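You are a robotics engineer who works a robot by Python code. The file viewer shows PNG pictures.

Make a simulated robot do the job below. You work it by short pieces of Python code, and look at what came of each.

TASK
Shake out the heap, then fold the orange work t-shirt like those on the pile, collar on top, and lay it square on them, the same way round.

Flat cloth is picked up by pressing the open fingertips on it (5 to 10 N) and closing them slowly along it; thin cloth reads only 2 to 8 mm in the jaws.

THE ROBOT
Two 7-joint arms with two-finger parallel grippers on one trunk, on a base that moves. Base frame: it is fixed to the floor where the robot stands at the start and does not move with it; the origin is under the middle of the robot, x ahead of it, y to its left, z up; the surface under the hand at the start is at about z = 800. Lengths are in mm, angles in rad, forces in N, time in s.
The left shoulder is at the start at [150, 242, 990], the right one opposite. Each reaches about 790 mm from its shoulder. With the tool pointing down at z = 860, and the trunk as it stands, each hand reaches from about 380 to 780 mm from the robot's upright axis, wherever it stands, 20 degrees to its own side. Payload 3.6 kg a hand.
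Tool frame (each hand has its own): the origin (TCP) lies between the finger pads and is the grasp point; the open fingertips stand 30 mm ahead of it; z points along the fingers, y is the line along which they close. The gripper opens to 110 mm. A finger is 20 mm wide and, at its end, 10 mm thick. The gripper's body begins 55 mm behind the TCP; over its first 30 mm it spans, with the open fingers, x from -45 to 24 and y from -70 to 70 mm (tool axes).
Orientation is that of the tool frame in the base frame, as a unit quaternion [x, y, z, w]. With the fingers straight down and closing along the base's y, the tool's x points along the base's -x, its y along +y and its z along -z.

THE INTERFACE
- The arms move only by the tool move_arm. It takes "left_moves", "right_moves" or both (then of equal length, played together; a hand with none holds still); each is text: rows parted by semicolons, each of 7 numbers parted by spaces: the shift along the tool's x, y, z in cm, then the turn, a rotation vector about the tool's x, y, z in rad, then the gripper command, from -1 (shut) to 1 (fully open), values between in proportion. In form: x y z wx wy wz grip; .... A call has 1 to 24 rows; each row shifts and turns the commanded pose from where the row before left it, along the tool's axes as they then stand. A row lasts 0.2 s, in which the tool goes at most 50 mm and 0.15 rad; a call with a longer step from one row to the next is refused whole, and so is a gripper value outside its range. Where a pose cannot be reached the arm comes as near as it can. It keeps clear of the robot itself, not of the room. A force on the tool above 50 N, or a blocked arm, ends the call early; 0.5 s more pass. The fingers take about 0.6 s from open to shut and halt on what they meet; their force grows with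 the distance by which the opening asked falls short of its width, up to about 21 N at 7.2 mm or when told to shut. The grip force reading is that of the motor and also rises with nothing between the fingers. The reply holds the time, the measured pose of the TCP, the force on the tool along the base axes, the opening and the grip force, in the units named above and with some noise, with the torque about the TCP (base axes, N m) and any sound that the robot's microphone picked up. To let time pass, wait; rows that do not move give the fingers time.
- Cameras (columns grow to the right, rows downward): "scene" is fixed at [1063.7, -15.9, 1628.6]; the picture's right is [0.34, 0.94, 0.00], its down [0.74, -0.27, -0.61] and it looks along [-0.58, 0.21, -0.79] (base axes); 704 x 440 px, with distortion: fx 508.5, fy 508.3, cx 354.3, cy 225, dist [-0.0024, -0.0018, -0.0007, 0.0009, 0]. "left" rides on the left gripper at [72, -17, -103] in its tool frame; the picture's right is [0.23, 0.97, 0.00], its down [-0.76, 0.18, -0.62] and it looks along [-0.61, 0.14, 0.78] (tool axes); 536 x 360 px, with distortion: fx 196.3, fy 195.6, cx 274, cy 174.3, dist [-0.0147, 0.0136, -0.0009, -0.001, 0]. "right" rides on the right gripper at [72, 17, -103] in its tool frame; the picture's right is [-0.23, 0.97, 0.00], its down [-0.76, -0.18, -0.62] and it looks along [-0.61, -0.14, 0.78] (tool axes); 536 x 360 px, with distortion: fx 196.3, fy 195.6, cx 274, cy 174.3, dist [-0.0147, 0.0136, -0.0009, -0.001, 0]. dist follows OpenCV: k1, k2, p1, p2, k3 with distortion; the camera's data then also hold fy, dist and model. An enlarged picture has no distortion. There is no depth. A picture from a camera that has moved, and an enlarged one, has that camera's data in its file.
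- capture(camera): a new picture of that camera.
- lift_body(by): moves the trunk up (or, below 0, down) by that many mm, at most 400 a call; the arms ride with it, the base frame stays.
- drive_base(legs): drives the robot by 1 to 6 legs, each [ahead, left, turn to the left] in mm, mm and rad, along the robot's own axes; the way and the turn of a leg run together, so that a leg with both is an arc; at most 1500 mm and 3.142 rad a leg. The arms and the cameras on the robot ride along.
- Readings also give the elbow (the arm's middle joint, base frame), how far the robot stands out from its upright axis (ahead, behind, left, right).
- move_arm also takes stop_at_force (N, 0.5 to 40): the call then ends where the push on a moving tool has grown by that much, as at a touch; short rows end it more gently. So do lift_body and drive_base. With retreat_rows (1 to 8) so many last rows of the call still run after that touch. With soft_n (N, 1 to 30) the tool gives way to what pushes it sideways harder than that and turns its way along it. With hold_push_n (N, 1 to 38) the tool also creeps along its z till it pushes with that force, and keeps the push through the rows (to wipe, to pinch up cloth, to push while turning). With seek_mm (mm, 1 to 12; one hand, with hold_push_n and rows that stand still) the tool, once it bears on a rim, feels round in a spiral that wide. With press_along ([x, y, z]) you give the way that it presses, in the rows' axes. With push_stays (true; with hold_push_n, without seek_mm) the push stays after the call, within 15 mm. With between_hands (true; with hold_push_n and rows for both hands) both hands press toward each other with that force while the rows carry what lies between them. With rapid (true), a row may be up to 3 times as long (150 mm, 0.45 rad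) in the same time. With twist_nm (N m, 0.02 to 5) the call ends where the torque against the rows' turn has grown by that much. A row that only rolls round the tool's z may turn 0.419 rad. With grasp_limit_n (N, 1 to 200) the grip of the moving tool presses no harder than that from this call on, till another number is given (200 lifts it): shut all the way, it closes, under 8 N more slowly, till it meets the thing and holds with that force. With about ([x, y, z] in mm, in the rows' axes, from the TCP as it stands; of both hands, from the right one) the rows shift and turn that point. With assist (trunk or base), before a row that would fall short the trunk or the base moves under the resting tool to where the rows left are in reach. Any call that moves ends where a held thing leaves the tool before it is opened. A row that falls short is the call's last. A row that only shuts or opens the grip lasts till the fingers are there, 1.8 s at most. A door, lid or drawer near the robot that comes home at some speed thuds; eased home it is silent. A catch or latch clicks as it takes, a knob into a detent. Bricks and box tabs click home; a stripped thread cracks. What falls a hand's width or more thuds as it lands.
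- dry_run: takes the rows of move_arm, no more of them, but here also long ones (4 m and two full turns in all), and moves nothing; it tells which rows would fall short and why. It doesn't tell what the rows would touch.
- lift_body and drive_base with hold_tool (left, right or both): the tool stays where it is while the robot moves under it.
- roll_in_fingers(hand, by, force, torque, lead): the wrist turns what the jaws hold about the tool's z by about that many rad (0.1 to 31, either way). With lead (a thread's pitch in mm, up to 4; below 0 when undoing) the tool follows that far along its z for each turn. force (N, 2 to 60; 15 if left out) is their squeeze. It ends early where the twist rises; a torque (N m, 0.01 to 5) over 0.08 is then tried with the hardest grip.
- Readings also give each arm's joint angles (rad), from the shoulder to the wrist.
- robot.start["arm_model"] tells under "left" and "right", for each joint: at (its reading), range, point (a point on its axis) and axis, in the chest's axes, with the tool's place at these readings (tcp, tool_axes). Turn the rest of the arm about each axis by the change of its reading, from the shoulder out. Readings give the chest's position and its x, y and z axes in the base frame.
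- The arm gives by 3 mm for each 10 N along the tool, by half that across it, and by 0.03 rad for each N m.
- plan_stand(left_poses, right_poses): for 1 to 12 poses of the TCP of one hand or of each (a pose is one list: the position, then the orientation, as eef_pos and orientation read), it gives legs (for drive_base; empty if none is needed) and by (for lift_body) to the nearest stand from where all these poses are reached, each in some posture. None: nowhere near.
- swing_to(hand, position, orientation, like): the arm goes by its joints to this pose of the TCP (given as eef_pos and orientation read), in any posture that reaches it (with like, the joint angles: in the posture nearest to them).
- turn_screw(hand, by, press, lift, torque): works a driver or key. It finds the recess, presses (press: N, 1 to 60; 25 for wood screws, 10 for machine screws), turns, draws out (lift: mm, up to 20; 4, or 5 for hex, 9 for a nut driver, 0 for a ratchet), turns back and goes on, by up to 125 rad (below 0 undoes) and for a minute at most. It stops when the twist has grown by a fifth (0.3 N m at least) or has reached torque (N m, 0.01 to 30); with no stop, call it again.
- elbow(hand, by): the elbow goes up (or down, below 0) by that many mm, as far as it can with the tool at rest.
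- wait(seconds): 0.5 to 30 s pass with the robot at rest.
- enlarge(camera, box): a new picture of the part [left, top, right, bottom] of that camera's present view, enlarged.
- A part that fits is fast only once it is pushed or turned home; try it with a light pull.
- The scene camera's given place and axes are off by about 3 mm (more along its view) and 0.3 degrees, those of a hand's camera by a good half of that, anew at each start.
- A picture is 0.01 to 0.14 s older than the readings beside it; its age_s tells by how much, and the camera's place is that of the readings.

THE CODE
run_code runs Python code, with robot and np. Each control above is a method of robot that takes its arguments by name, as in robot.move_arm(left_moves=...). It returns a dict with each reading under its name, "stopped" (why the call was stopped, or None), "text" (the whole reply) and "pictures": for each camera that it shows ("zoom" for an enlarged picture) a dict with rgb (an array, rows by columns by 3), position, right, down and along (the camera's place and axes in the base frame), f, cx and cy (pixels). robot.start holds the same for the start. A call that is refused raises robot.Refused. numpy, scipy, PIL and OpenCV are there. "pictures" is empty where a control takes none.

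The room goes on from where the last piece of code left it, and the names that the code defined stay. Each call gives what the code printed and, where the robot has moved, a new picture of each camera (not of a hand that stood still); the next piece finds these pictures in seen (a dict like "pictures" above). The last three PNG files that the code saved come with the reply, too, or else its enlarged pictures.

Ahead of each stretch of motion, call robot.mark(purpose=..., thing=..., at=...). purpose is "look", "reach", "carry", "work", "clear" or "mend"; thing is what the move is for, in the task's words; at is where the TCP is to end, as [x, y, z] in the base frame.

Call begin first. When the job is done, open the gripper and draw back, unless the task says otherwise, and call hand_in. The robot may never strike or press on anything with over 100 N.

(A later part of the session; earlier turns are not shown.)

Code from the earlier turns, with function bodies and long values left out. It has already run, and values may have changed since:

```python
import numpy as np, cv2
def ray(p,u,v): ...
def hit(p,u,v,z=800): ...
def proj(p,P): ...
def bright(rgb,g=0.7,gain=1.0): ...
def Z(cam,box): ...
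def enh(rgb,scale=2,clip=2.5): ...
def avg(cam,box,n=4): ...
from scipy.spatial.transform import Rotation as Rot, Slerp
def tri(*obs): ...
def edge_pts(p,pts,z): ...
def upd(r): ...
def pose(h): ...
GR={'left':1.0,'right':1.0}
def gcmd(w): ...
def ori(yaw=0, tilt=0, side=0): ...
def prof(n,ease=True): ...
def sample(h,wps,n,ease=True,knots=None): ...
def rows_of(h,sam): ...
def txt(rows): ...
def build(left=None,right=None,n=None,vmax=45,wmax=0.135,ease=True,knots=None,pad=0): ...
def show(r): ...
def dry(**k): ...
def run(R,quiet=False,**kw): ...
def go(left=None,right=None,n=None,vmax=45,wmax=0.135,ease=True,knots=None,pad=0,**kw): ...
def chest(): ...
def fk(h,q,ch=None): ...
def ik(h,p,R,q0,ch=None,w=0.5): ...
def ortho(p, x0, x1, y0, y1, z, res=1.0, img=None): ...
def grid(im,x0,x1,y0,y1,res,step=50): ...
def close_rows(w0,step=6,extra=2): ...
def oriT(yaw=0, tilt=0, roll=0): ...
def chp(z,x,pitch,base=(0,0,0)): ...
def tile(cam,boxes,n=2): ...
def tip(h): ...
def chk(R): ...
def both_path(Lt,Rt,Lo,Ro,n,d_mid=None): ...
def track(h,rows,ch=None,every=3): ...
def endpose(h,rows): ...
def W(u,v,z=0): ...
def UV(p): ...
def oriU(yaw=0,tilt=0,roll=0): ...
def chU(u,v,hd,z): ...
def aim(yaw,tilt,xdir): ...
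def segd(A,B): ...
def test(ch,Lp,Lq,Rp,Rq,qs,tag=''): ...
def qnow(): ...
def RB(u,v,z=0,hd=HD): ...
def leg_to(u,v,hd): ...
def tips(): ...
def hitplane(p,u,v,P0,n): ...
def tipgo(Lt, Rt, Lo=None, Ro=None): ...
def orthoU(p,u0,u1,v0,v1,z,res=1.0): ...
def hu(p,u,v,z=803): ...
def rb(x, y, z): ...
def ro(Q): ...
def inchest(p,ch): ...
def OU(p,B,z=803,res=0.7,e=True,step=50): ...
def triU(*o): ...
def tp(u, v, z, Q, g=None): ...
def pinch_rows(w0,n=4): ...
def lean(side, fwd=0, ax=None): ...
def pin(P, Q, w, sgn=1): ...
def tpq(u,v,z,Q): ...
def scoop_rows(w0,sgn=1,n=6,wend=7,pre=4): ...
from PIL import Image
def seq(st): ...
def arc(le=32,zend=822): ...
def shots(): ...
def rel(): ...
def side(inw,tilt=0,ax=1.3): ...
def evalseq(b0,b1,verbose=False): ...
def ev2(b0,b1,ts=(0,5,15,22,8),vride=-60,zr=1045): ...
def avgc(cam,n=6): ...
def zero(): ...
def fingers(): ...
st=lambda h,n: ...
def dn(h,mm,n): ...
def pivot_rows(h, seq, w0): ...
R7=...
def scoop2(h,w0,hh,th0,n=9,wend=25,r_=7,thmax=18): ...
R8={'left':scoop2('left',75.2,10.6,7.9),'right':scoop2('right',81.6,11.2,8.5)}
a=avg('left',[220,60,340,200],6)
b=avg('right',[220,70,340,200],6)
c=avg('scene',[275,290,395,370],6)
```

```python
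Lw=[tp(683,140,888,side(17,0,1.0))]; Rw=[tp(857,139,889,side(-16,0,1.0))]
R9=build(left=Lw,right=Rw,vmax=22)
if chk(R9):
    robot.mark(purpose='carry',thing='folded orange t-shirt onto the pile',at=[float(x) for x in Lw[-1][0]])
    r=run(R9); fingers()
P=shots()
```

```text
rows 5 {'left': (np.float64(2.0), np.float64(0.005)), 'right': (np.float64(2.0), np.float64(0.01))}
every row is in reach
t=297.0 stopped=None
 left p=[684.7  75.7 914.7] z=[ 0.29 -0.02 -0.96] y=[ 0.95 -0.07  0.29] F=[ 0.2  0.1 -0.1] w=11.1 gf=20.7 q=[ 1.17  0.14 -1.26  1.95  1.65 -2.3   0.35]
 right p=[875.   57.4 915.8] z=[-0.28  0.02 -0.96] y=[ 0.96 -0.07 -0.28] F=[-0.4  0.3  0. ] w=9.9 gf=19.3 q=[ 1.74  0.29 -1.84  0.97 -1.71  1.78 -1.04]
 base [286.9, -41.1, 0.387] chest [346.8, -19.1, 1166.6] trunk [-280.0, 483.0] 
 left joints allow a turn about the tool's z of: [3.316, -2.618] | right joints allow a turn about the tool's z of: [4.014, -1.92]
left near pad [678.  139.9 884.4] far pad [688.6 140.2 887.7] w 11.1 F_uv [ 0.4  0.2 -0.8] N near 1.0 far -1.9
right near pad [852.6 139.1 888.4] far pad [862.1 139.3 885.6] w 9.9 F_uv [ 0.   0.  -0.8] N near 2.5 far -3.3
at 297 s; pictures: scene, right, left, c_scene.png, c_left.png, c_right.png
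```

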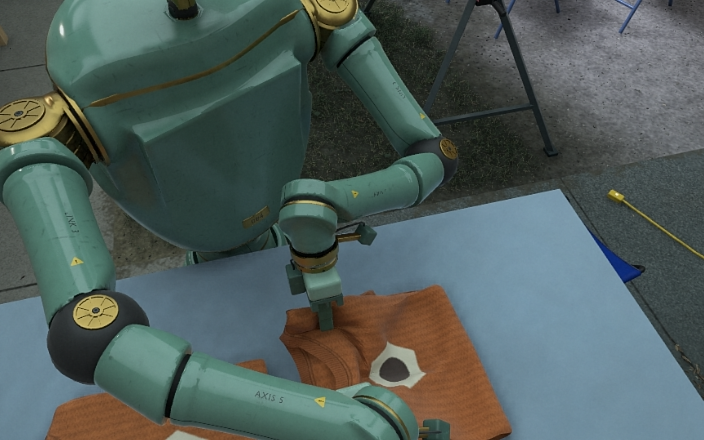

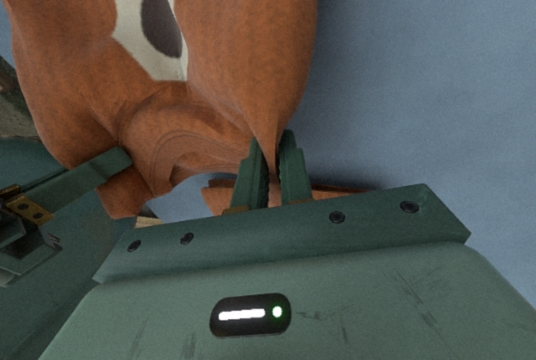

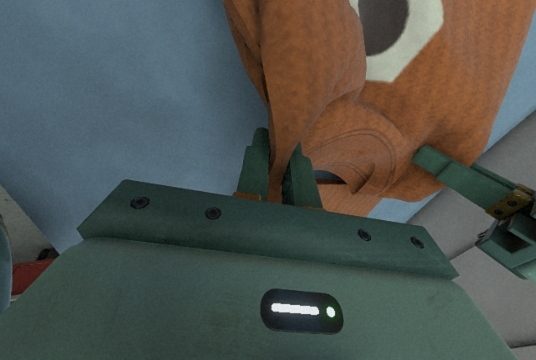

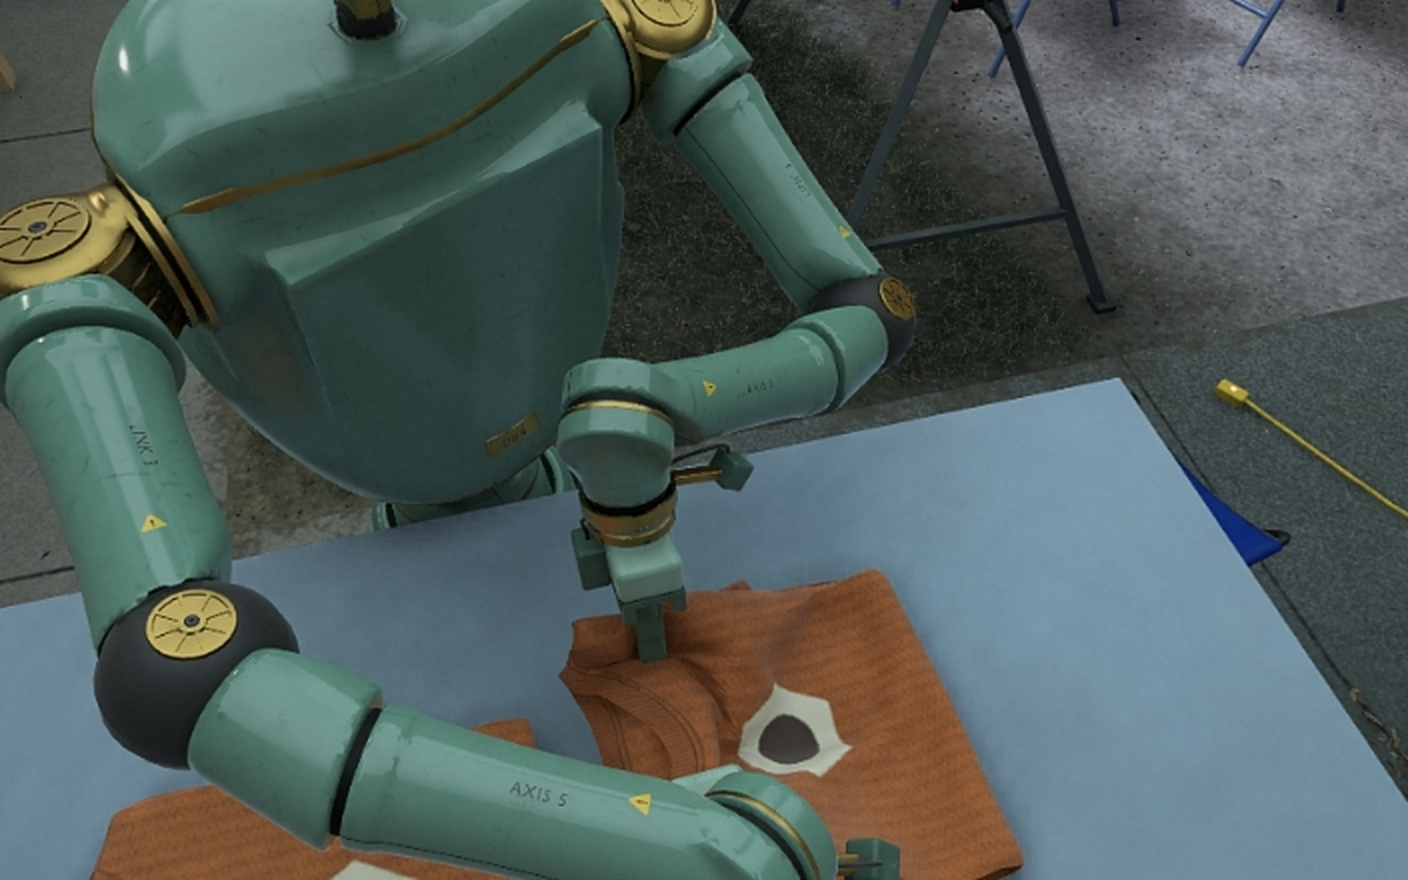

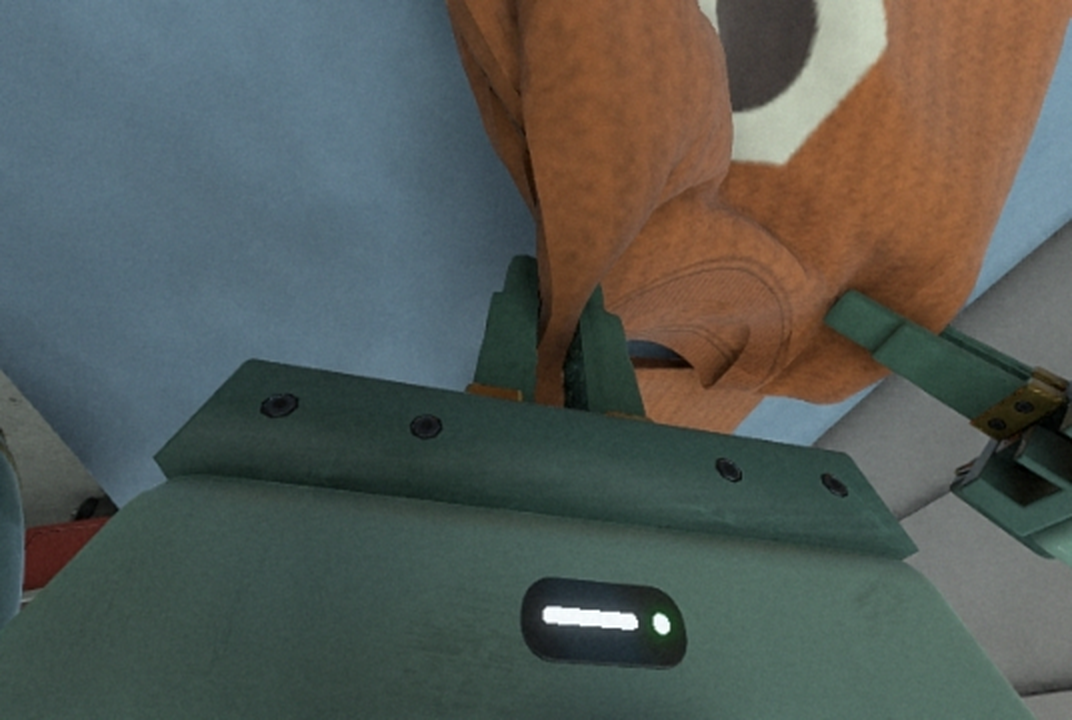

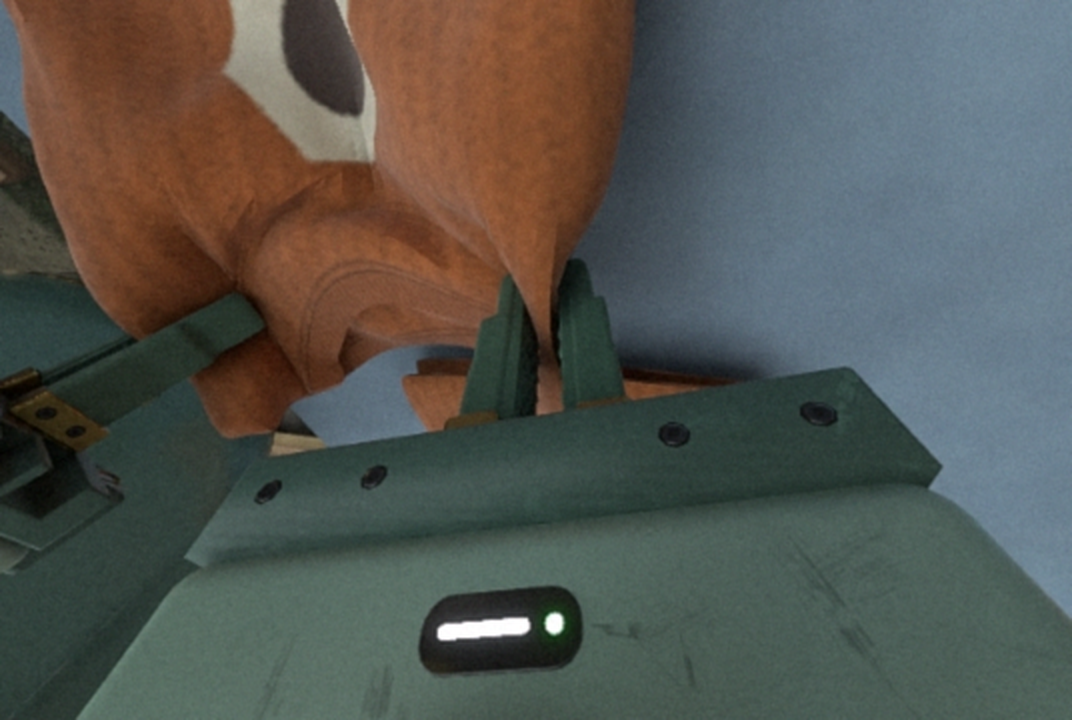

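```python
pl=avgc('left'); pr=avgc('right')
def markpts(p,pts,name):
    im=enh(p['rgb'],2,2).copy()
    for q in pts:
        x,y=proj(p,W(*q))*2; cv2.circle(im,(int(x),int(y)),4,(255,255,0),1)
    Image.fromarray(im).save(name)
markpts(pl,[(630,v,803) for v in (100,130,160,190,220)],'/tmp/a.png')
markpts(pr,[(893,v,803) for v in (118,150,180,210)],'/tmp/b.png')
ps=avgc('scene')
Image.fromarray(OU(ps,(560,960,-360,420),828,0.6)).save('/tmp/c.png')
```

```text
at 297 s; pictures: a.png, b.png, c.png
```

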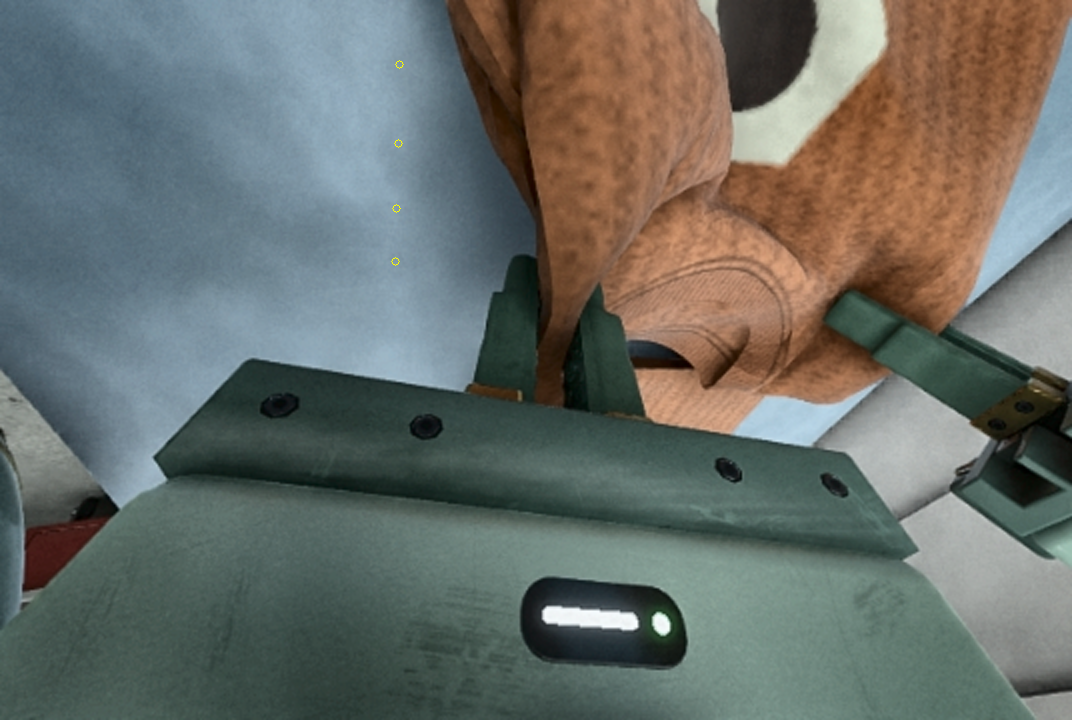

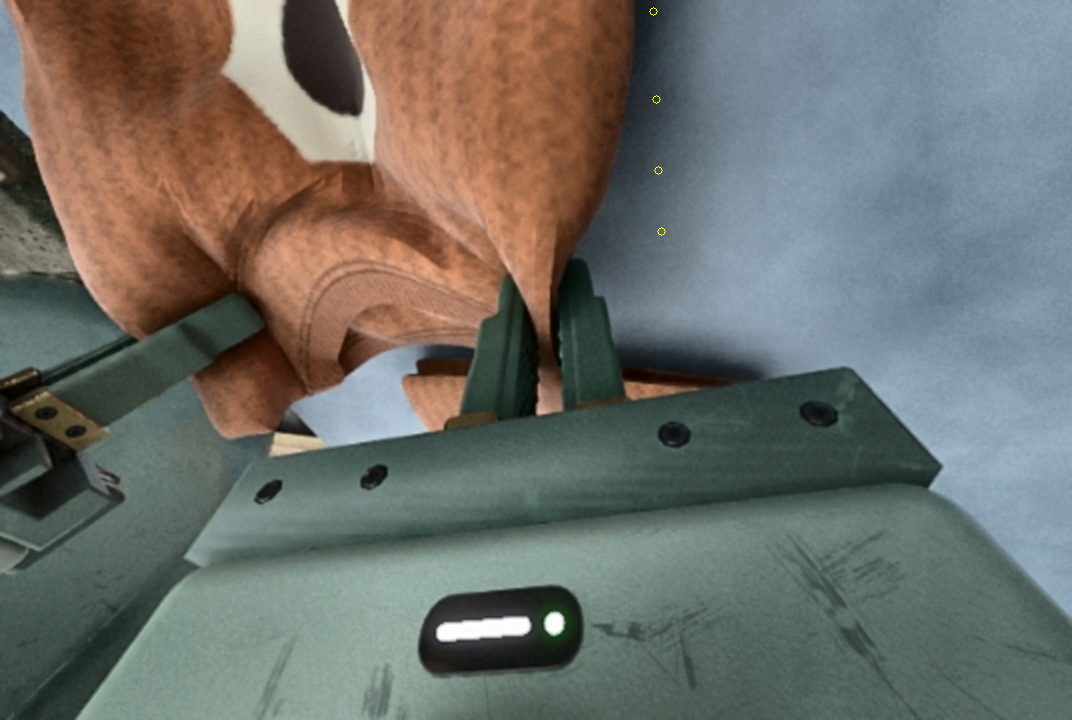

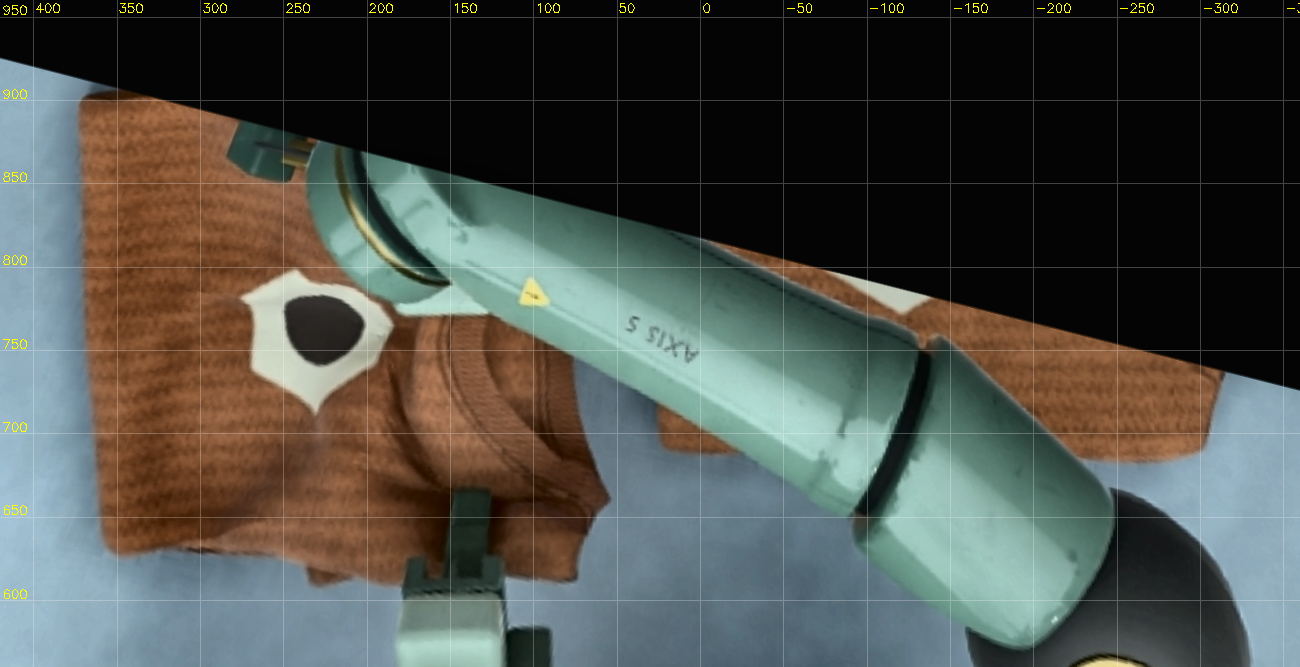

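```python
Lw=[tp(712,158,975,side(15,4,0.5)),tp(742,168,1045,side(13,7,0))]; Rw=[tp(887,156,976,side(-12,4,0.5)),tp(917,164,1046,side(-8,7,0))]
R10=build(left=Lw,right=Rw,vmax=28)
qs=qnow(); ch=chU(290,-14,27.6,1166)
for a,b in zip(Lw,Rw): test(ch,a[0],a[1],b[0],b[1],qs)
if chk(R10):
    robot.mark(purpose='carry',thing='folded orange t-shirt onto the pile',at=[float(x) for x in Lw[-1][0]])
    r=run(R10); fingers()
P=shots()
```

```text
L [ 1.4  0.1 -1.1  1.8  2.  -2.3  0.3] e0 R [ 1.9  0.1 -1.9  0.7 -1.7  2.  -1.3] e0 gap 189 elbz 1068.0 1205.0
 L [ 1.6  0.1 -1.   1.6  2.2 -2.3  0.2] e0 R [ 2.  -0.1 -2.   0.2 -1.9  2.4 -1.7] e11 gap 153 elbz 1121.0 1214.0
rows 10 {'left': (np.float64(2.5), np.float64(0.021)), 'right': (np.float64(2.5), np.float64(0.028))}
right hand would fall short: row 8, 9, 10 (row 8: the arm is stretched; short by 5.0 mm and 0.0 rad; the last pose is in reach with the trunk moved by -100.0 mm; with assist the robot looks for a place from which the rows are in reach)
at 297 s; pictures: scene, c_scene.png, c_left.png, c_right.png
```

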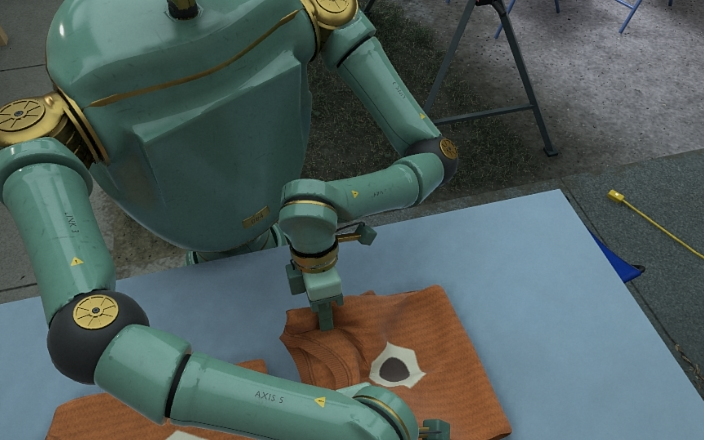

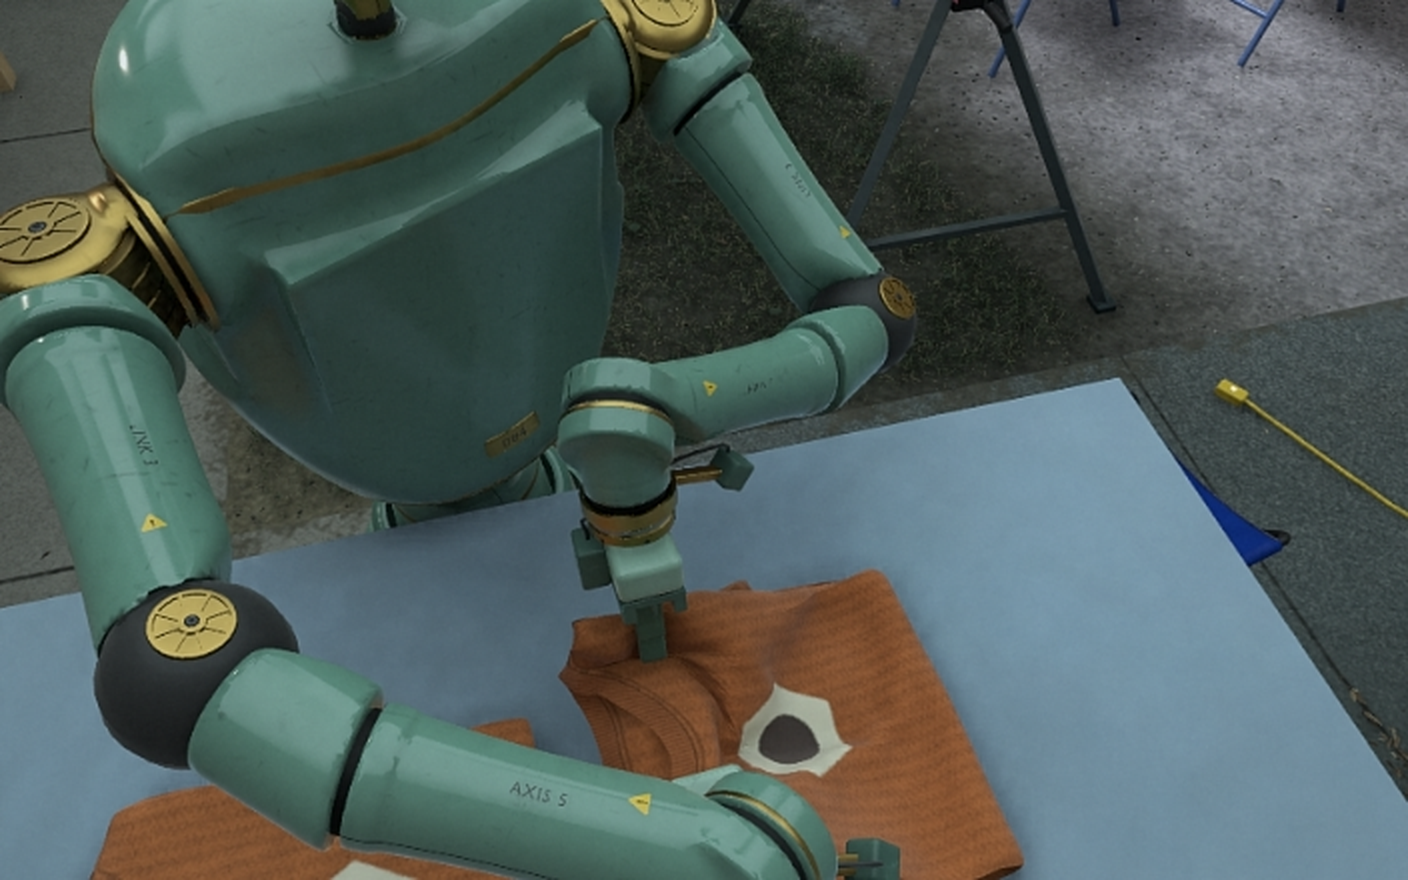

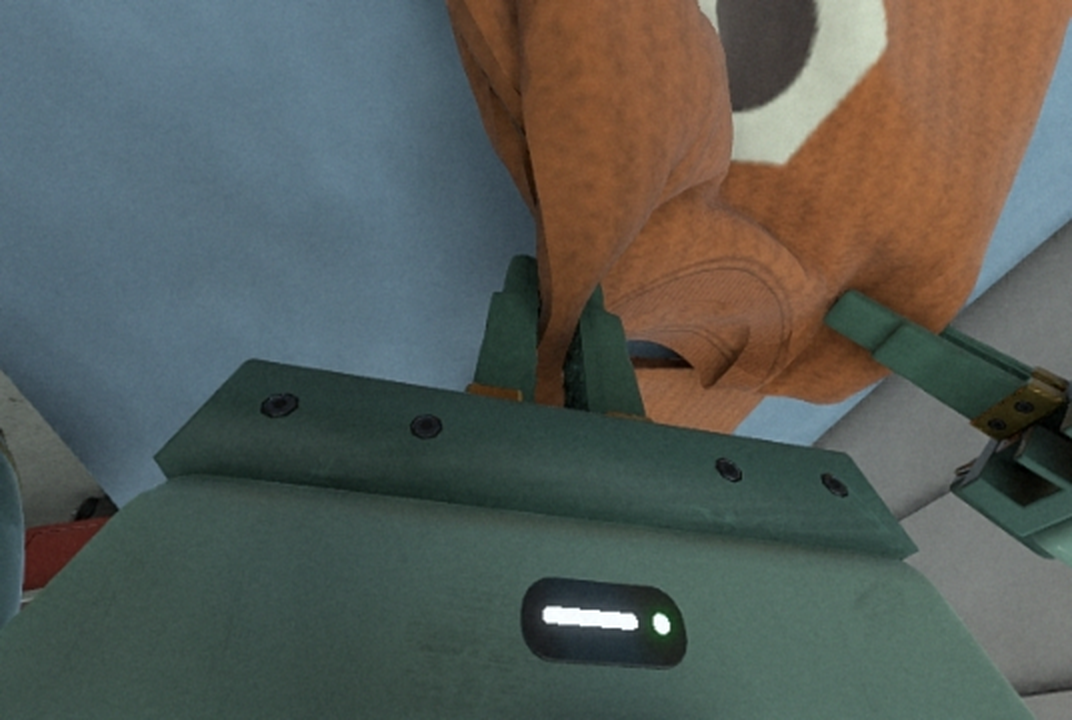

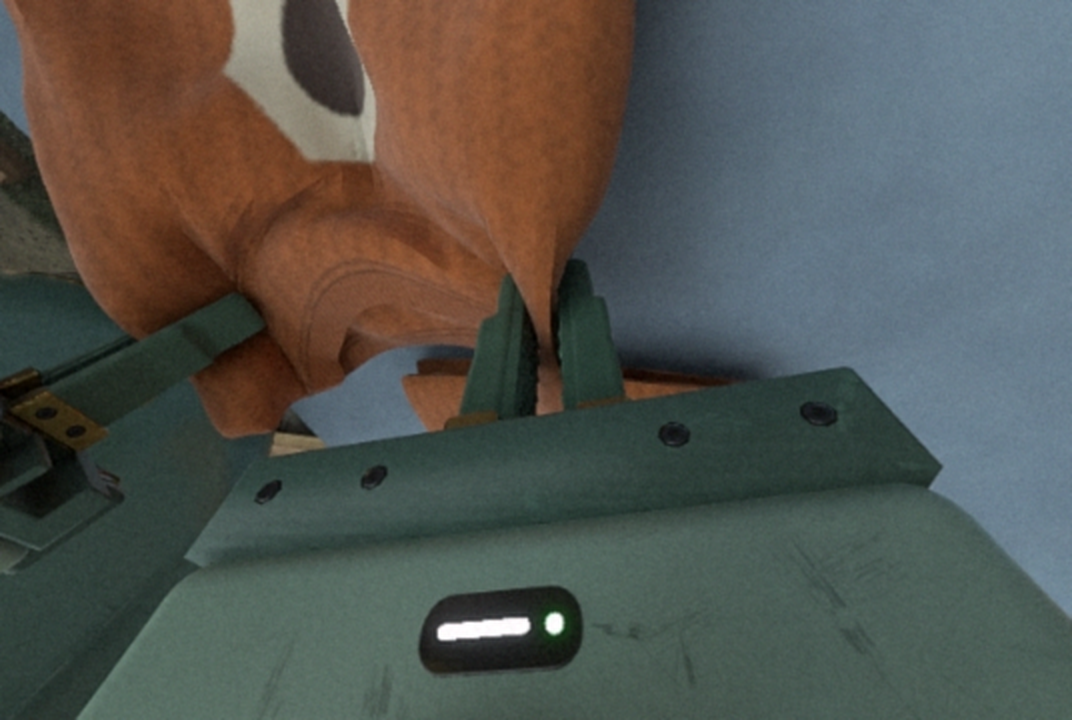

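```python
Lw=[tp(708,146,975,side(15,3,0.5)),tp(736,148,1040,side(13,5,0))]; Rw=[tp(883,144,976,side(-10,3,0.5)),tp(911,144,1041,side(-4,5,0))]
R10=build(left=Lw,right=Rw,vmax=28)
qs=qnow(); ch=chU(290,-14,27.6,1166)
for a,b in zip(Lw,Rw): test(ch,a[0],a[1],b[0],b[1],qs)
if chk(R10):
    robot.mark(purpose='carry',thing='folded orange t-shirt onto the pile',at=[float(x) for x in Lw[-1][0]])
    r=run(R10); fingers()
    P=shots()
```

```text
L [ 1.4  0.1 -1.2  1.8  2.  -2.3  0.4] e0 R [ 1.9  0.2 -1.9  0.9 -1.7  1.9 -1.1] e0 gap 188 elbz 1073.0 1212.0
 L [ 1.6  0.1 -1.1  1.6  2.1 -2.4  0.3] e0 R [ 2.   0.1 -2.   0.7 -1.8  2.1 -1.3] e0 gap 184 elbz 1125.0 1246.0
rows 8 {'left': (np.float64(2.7), np.float64(0.02)), 'right': (np.float64(2.7), np.float64(0.043))}
every row is in reach
t=299.6 stopped=None
 left p=[ 740.4   81.  1069.8] z=[ 0.21 -0.11 -0.97] y=[ 0.97 -0.08  0.22] F=[-0.1 -0.1 -0.4] w=11.1 gf=20.8 q=[ 1.57  0.06 -1.08  1.65  2.16 -2.37  0.3 ]
 right p=[ 921.5   60.4 1072.4] z=[-0.07 -0.08 -0.99] y=[ 0.99 -0.1  -0.06] F=[-0.4  0.4  0. ] w=9.8 gf=19.0 q=[ 2.05  0.14 -1.98  0.75 -1.79  2.06 -1.24]
 base [287.0, -41.1, 0.387] chest [346.7, -19.3, 1167.2] trunk [-280.0, 483.0] 
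 left joints allow a turn about the tool's z of: [3.491, -3.665] | right joints allow a turn about the tool's z of: [4.363, -1.745]
left near pad [ 730.7  147.6 1039.4] far pad [ 741.5  147.8 1041.9] w 11.1 F_uv [ 0.1  0.  -1.1] N near -5.2 far 4.1
right near pad [ 905.   144.3 1042.9] far pad [ 914.8  144.2 1042.3] w 9.8 F_uv [-0.   0.1 -0.8] N near 5.1 far -5.9
at 301 s; pictures: scene, right, left, c_scene.png, c_left.png, c_right.png
```

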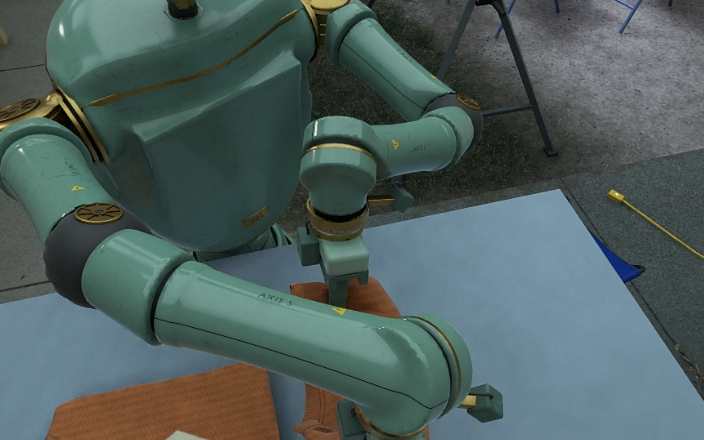

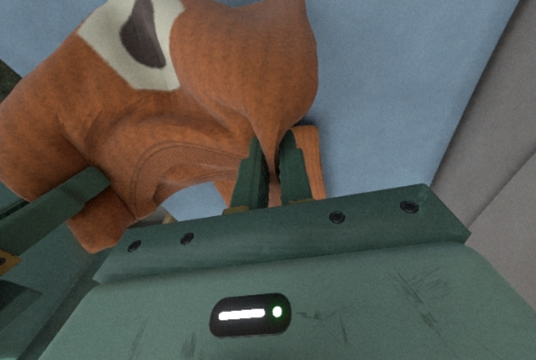

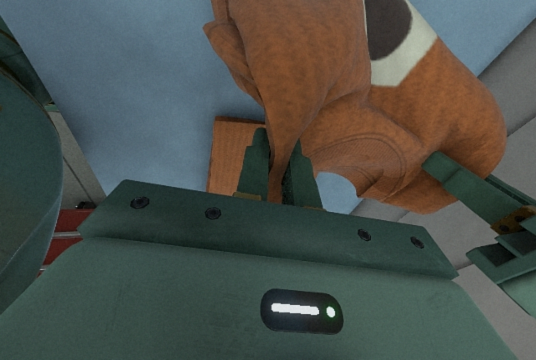

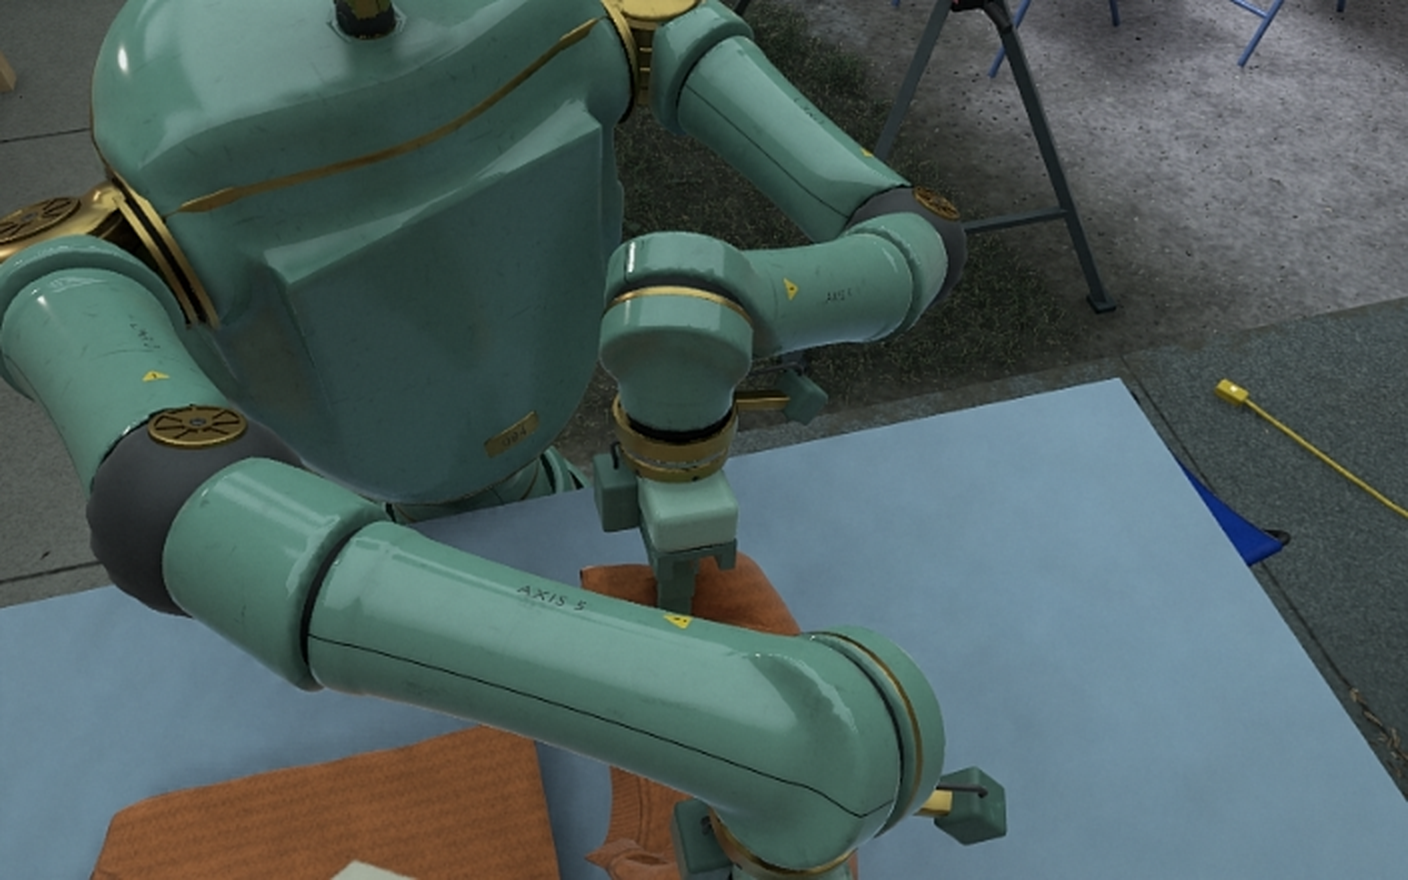

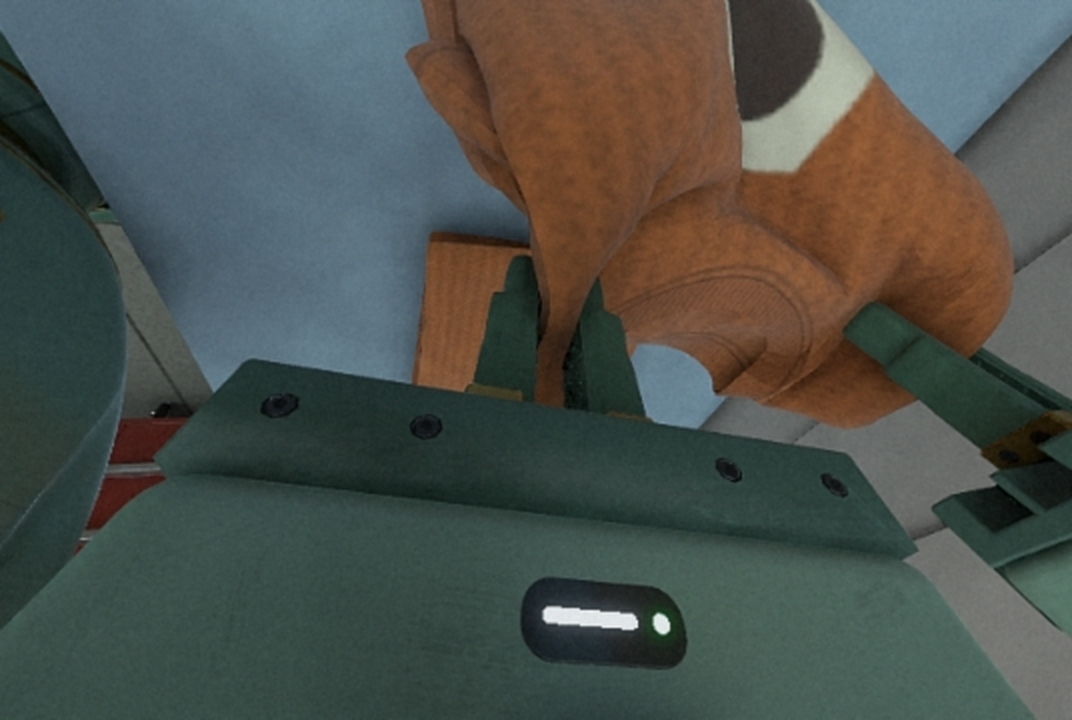

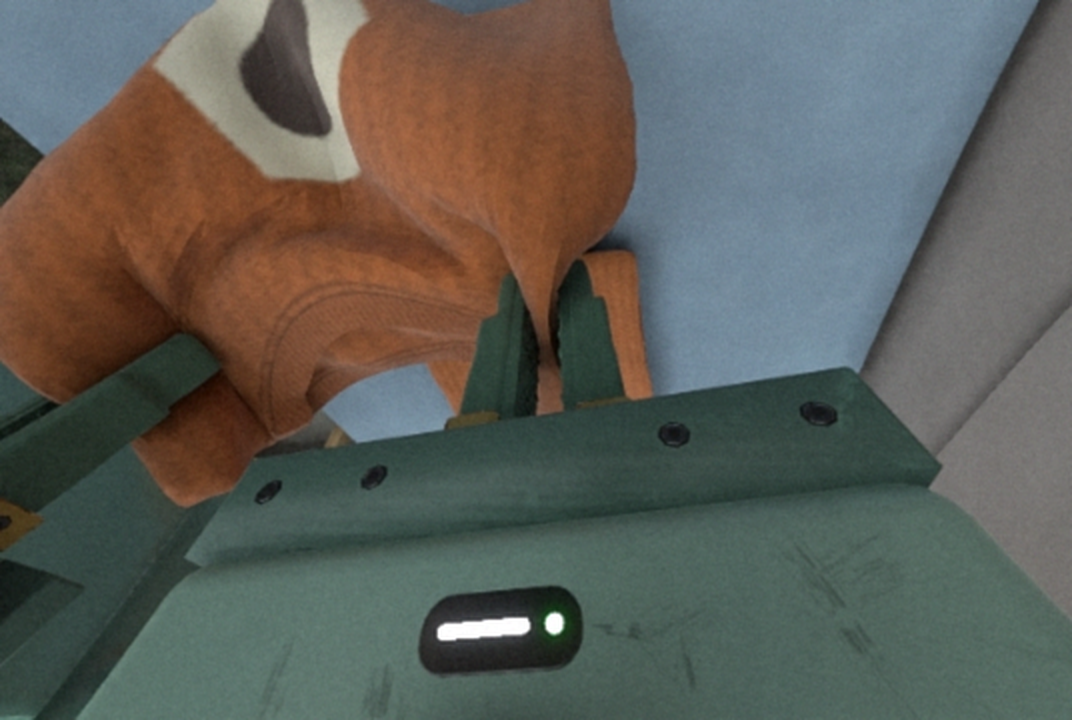

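```python
pl=avgc('left'); pr=avgc('right')
A=OU(pl,(620,820,-160,280),826,0.5,step=20); B=OU(pr,(840,1040,-160,280),826,0.5,step=20)
Image.fromarray(A).save('/tmp/a.png'); Image.fromarray(B).save('/tmp/b.png')
ps=avg('scene',[270,260,470,440],4); Image.fromarray(enh(ps['rgb'],1.5,2)).save('/tmp/c.png')
print(UV(pl['position']),UV(pr['position']))
```

```text
[ 689.407  232.209 1159.4  ] [ 935.357  227.334 1166.7  ]
at 301 s; pictures: a.png, b.png, c.png
```

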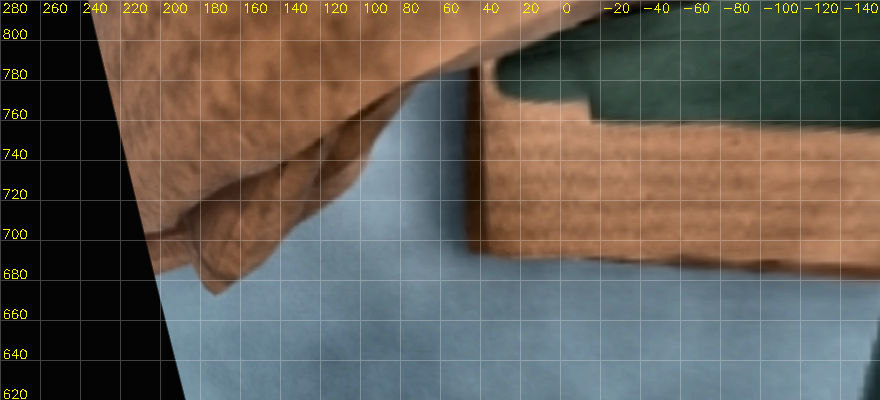

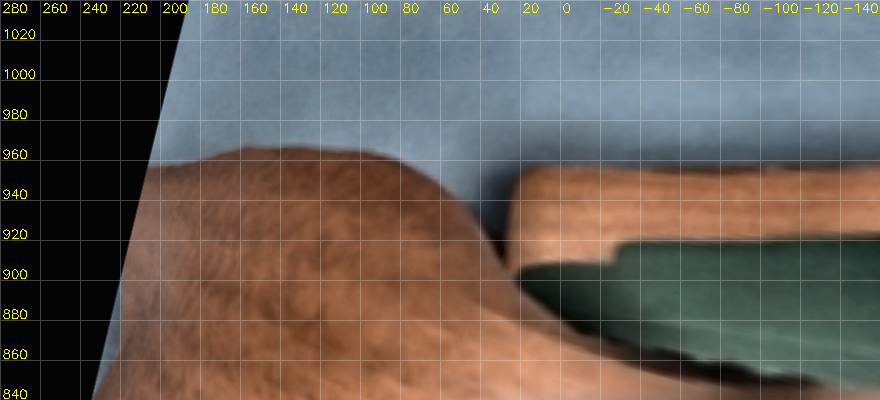

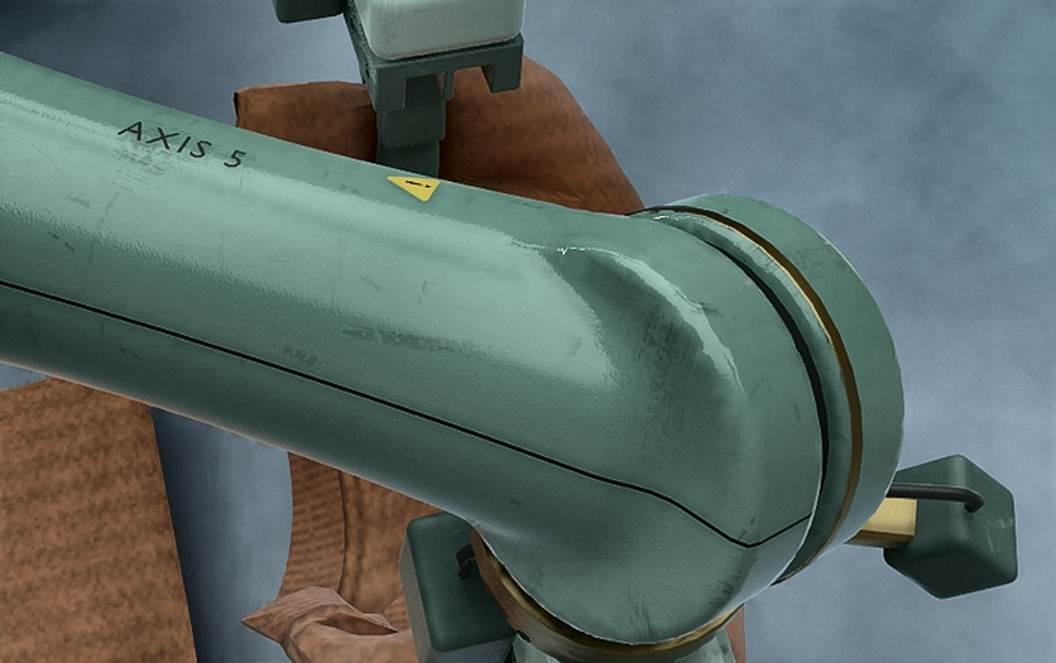

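```python
for bv in (-185,-200,-215):
    qs=qnow(); ch=chU(290,bv,27.6,1166); dv=bv+14
    for L,R in [((736,148+dv,1040,13,5),(911,144+dv,1041,-4,5)),((735,-120,975,13,10),(909,-125,975,-6,10)),((734,-195,895,15,12),(908,-200,895,-10,12)),((734,-236,842,17,6),(908,-241,842,-15,6)),((712,-236,850,12,6),(932,-241,850,-10,6)),((690,-236,930,8,6),(945,-241,930,-3,6))]:
        test(ch,*tpq(*L[:3],side(L[3],L[4],0)),*tpq(*R[:3],side(R[3],R[4],0)),qs,str(bv))
    print(qs['left'].round(2))
```

```text
-185 L [ 1.6  0.  -1.1  1.6  2.1 -2.4  0.3] e0 R [ 2.1  0.1 -2.   0.7 -1.8  2.1 -1.3] e0 gap 184 elbz 1123.0 1246.0
-185 L [ 1.4 -0.1 -1.1  1.6  1.8 -2.2  0.3] e0 R [ 2.   0.5 -2.   1.2 -1.8  2.  -1.1] e0 gap 184 elbz 1067.0 1230.0
-185 L [ 1.2 -0.3 -1.3  1.5  1.5 -2.   0.2] e0 R [ 1.9  0.6 -2.   1.3 -1.9  1.8 -1.1] e0 gap 187 elbz 1021.0 1191.0
-185 L [ 1.3 -0.4 -1.6  1.3  1.4 -1.7  0.2] e4 R [ 1.8  0.7 -2.   1.2 -1.8  1.7 -1.2] e0 gap 191 elbz 1047.0 1157.0
-185 L [ 1.4 -0.4 -1.6  1.3  1.6 -1.8  0.2] e3 R [ 1.8  0.7 -2.   1.2 -1.8  1.7 -1.2] e0 gap 208 elbz 1057.0 1163.0
-185 L [ 1.7 -0.4 -1.6  1.4  1.9 -1.7  0.3] e2 R [ 2.   0.8 -2.   1.4 -1.9  1.8 -1.1] e0 gap 194 elbz 1144.0 1207.0
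[ 1.67 -0.4  -1.57  1.42  1.93 -1.74  0.31]
-200 L [ 1.6  0.  -1.1  1.6  2.1 -2.4  0.3] e0 R [ 2.1  0.1 -2.   0.7 -1.8  2.1 -1.3] e0 gap 184 elbz 1123.0 1246.0
-200 L [ 1.4 -0.1 -1.1  1.6  1.9 -2.2  0.3] e0 R [ 2.   0.4 -2.   1.1 -1.8  2.  -1.1] e0 gap 184 elbz 1065.0 1228.0
-200 L [ 1.2 -0.2 -1.3  1.5  1.5 -2.   0.2] e0 R [ 1.9  0.6 -2.   1.2 -1.8  1.8 -1.1] e0 gap 187 elbz 1017.0 1189.0
-200 L [ 1.1 -0.4 -1.4  1.3  1.3 -1.9  0.1] e0 R [ 1.8  0.7 -2.   1.2 -1.8  1.7 -1.2] e0 gap 191 elbz 1009.0 1155.0
-200 L [ 1.2 -0.4 -1.4  1.4  1.4 -2.   0.2] e0 R [ 1.8  0.7 -2.   1.2 -1.8  1.7 -1.2] e0 gap 212 elbz 1013.0 1161.0
-200 L [ 1.4 -0.4 -1.3  1.5  1.8 -2.1  0.4] e0 R [ 2.   0.8 -2.   1.3 -1.9  1.8 -1.1] e0 gap 201 elbz 1071.0 1207.0
[ 1.38 -0.39 -1.35  1.45  1.82 -2.15  0.42]
-215 L [ 1.6  0.  -1.1  1.6  2.1 -2.4  0.3] e0 R [ 2.1  0.1 -2.   0.7 -1.8  2.1 -1.3] e0 gap 184 elbz 1123.0 1246.0
-215 L [ 1.4 -0.1 -1.1  1.6  1.9 -2.2  0.3] e0 R [ 2.   0.3 -2.   1.  -1.8  2.  -1.1] e0 gap 184 elbz 1062.0 1226.0
-215 L [ 1.2 -0.2 -1.2  1.5  1.5 -2.   0.2] e0 R [ 1.9  0.5 -2.   1.2 -1.8  1.9 -1.1] e0 gap 187 elbz 1012.0 1188.0
-215 L [ 1.1 -0.3 -1.4  1.4  1.3 -1.9  0.1] e0 R [ 1.8  0.7 -2.   1.2 -1.8  1.7 -1.2] e0 gap 191 elbz 1004.0 1154.0
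-215 L [ 1.1 -0.3 -1.4  1.4  1.5 -2.   0.2] e0 R [ 1.8  0.7 -2.   1.2 -1.8  1.7 -1.2] e0 gap 218 elbz 1008.0 1159.0
-215 L [ 1.4 -0.3 -1.3  1.5  1.8 -2.2  0.4] e0 R [ 2.   0.7 -2.   1.3 -1.9  1.8 -1.1] e0 gap 209 elbz 1069.0 1206.0
[ 1.38 -0.35 -1.34  1.5   1.84 -2.16  0.43]
at 301 s; pictures: none, as the robot has not moved
```

```python
qs=qnow(); ch=chU(290,-188,27.6,1166)
for L,R in [((735,-120,975,13,14),(909,-125,975,-6,12)),((734,-195,895,15,20),(908,-200,895,-10,17)),((734,-236,845,18,20),(908,-241,845,-15,15)),((712,-236,855,14,20),(932,-241,855,-10,15)),((690,-226,930,12,18),(945,-231,930,-3,12))]:
    test(ch,*tpq(*L[:3],side(L[3],L[4],0)),*tpq(*R[:3],side(R[3],R[4],0)),qs); print(qs['left'][1].round(2))
robot.mark(purpose='carry',thing='folded orange t-shirt onto the pile',at=[float(x) for x in tp(736,-26,1040,side(13,5,0))[0]])
leg=leg_to(291,-186,27.6); print(leg)
r=upd(robot.drive_base(legs=[leg])); show(r); tips(); fingers()
P=shots()
```

```text
L [ 1.3 -0.1 -1.1  1.6  1.8 -2.2  0.2] e0 R [ 2.   0.4 -2.   1.1 -1.8  2.  -1.1] e0 gap 184 elbz 1055.0 1231.0
-0.11
 L [ 1.1 -0.2 -1.2  1.5  1.4 -1.9  0.1] e0 R [ 1.9  0.5 -2.1  1.2 -1.9  1.9 -1.1] e0 gap 187 elbz 999.0 1193.0
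-0.21
 L [ 1.  -0.3 -1.3  1.4  1.2 -1.7  0. ] e0 R [ 1.8  0.6 -2.1  1.2 -1.8  1.8 -1.2] e0 gap 191 elbz 979.0 1162.0
-0.28
 L [ 1.1 -0.3 -1.3  1.5  1.3 -1.8  0.1] e0 R [ 1.8  0.6 -2.1  1.1 -1.9  1.8 -1.2] e0 gap 233 elbz 982.0 1169.0
-0.27
 L [ 1.3 -0.3 -1.3  1.6  1.6 -2.   0.3] e0 R [ 2.   0.7 -2.1  1.3 -1.9  1.8 -1.1] e0 gap 231 elbz 1033.0 1213.0
-0.27
[-78.44795747463395, -153.17759496590077, 0.0004630939427411329]
t=302.8 stopped=None
 left p=[ 724.2  -88.9 1069.4] z=[ 0.21 -0.11 -0.97] y=[ 0.97 -0.07  0.22] F=[ 0.2 -0.3  0. ] w=11.1 gf=20.4 q=[ 1.57  0.06 -1.09  1.66  2.15 -2.37  0.3 ]
 right p=[ 905.6 -110.  1072.1] z=[-0.07 -0.08 -0.99] y=[ 0.99 -0.1  -0.06] F=[-0.6  0.2  0. ] w=9.8 gf=18.9 q=[ 2.05  0.14 -1.98  0.74 -1.79  2.06 -1.24]
 base [273.8, -211.4, 0.382] chest [330.5, -190.2, 1167.2] trunk [-280.0, 483.0] 
 
tipsUV [ 734.  -22. 1050.] [ 911.  -26. 1052.] d 177 baseUV [ 292. -185.] hd 27.3
left near pad [ 730.6  -23.  1039. ] far pad [ 741.4  -22.8 1041.5] w 11.1 F_uv [ 0.4 -0.2 -0.7] N near -1.5 far 0.7
right near pad [ 905.2  -26.8 1042.6] far pad [ 914.9  -26.9 1042. ] w 9.8 F_uv [-0.2 -0.1 -0.8] N near 4.3 far -5.1
at 303 s; pictures: scene, right, left, c_scene.png, c_left.png, c_right.png
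```

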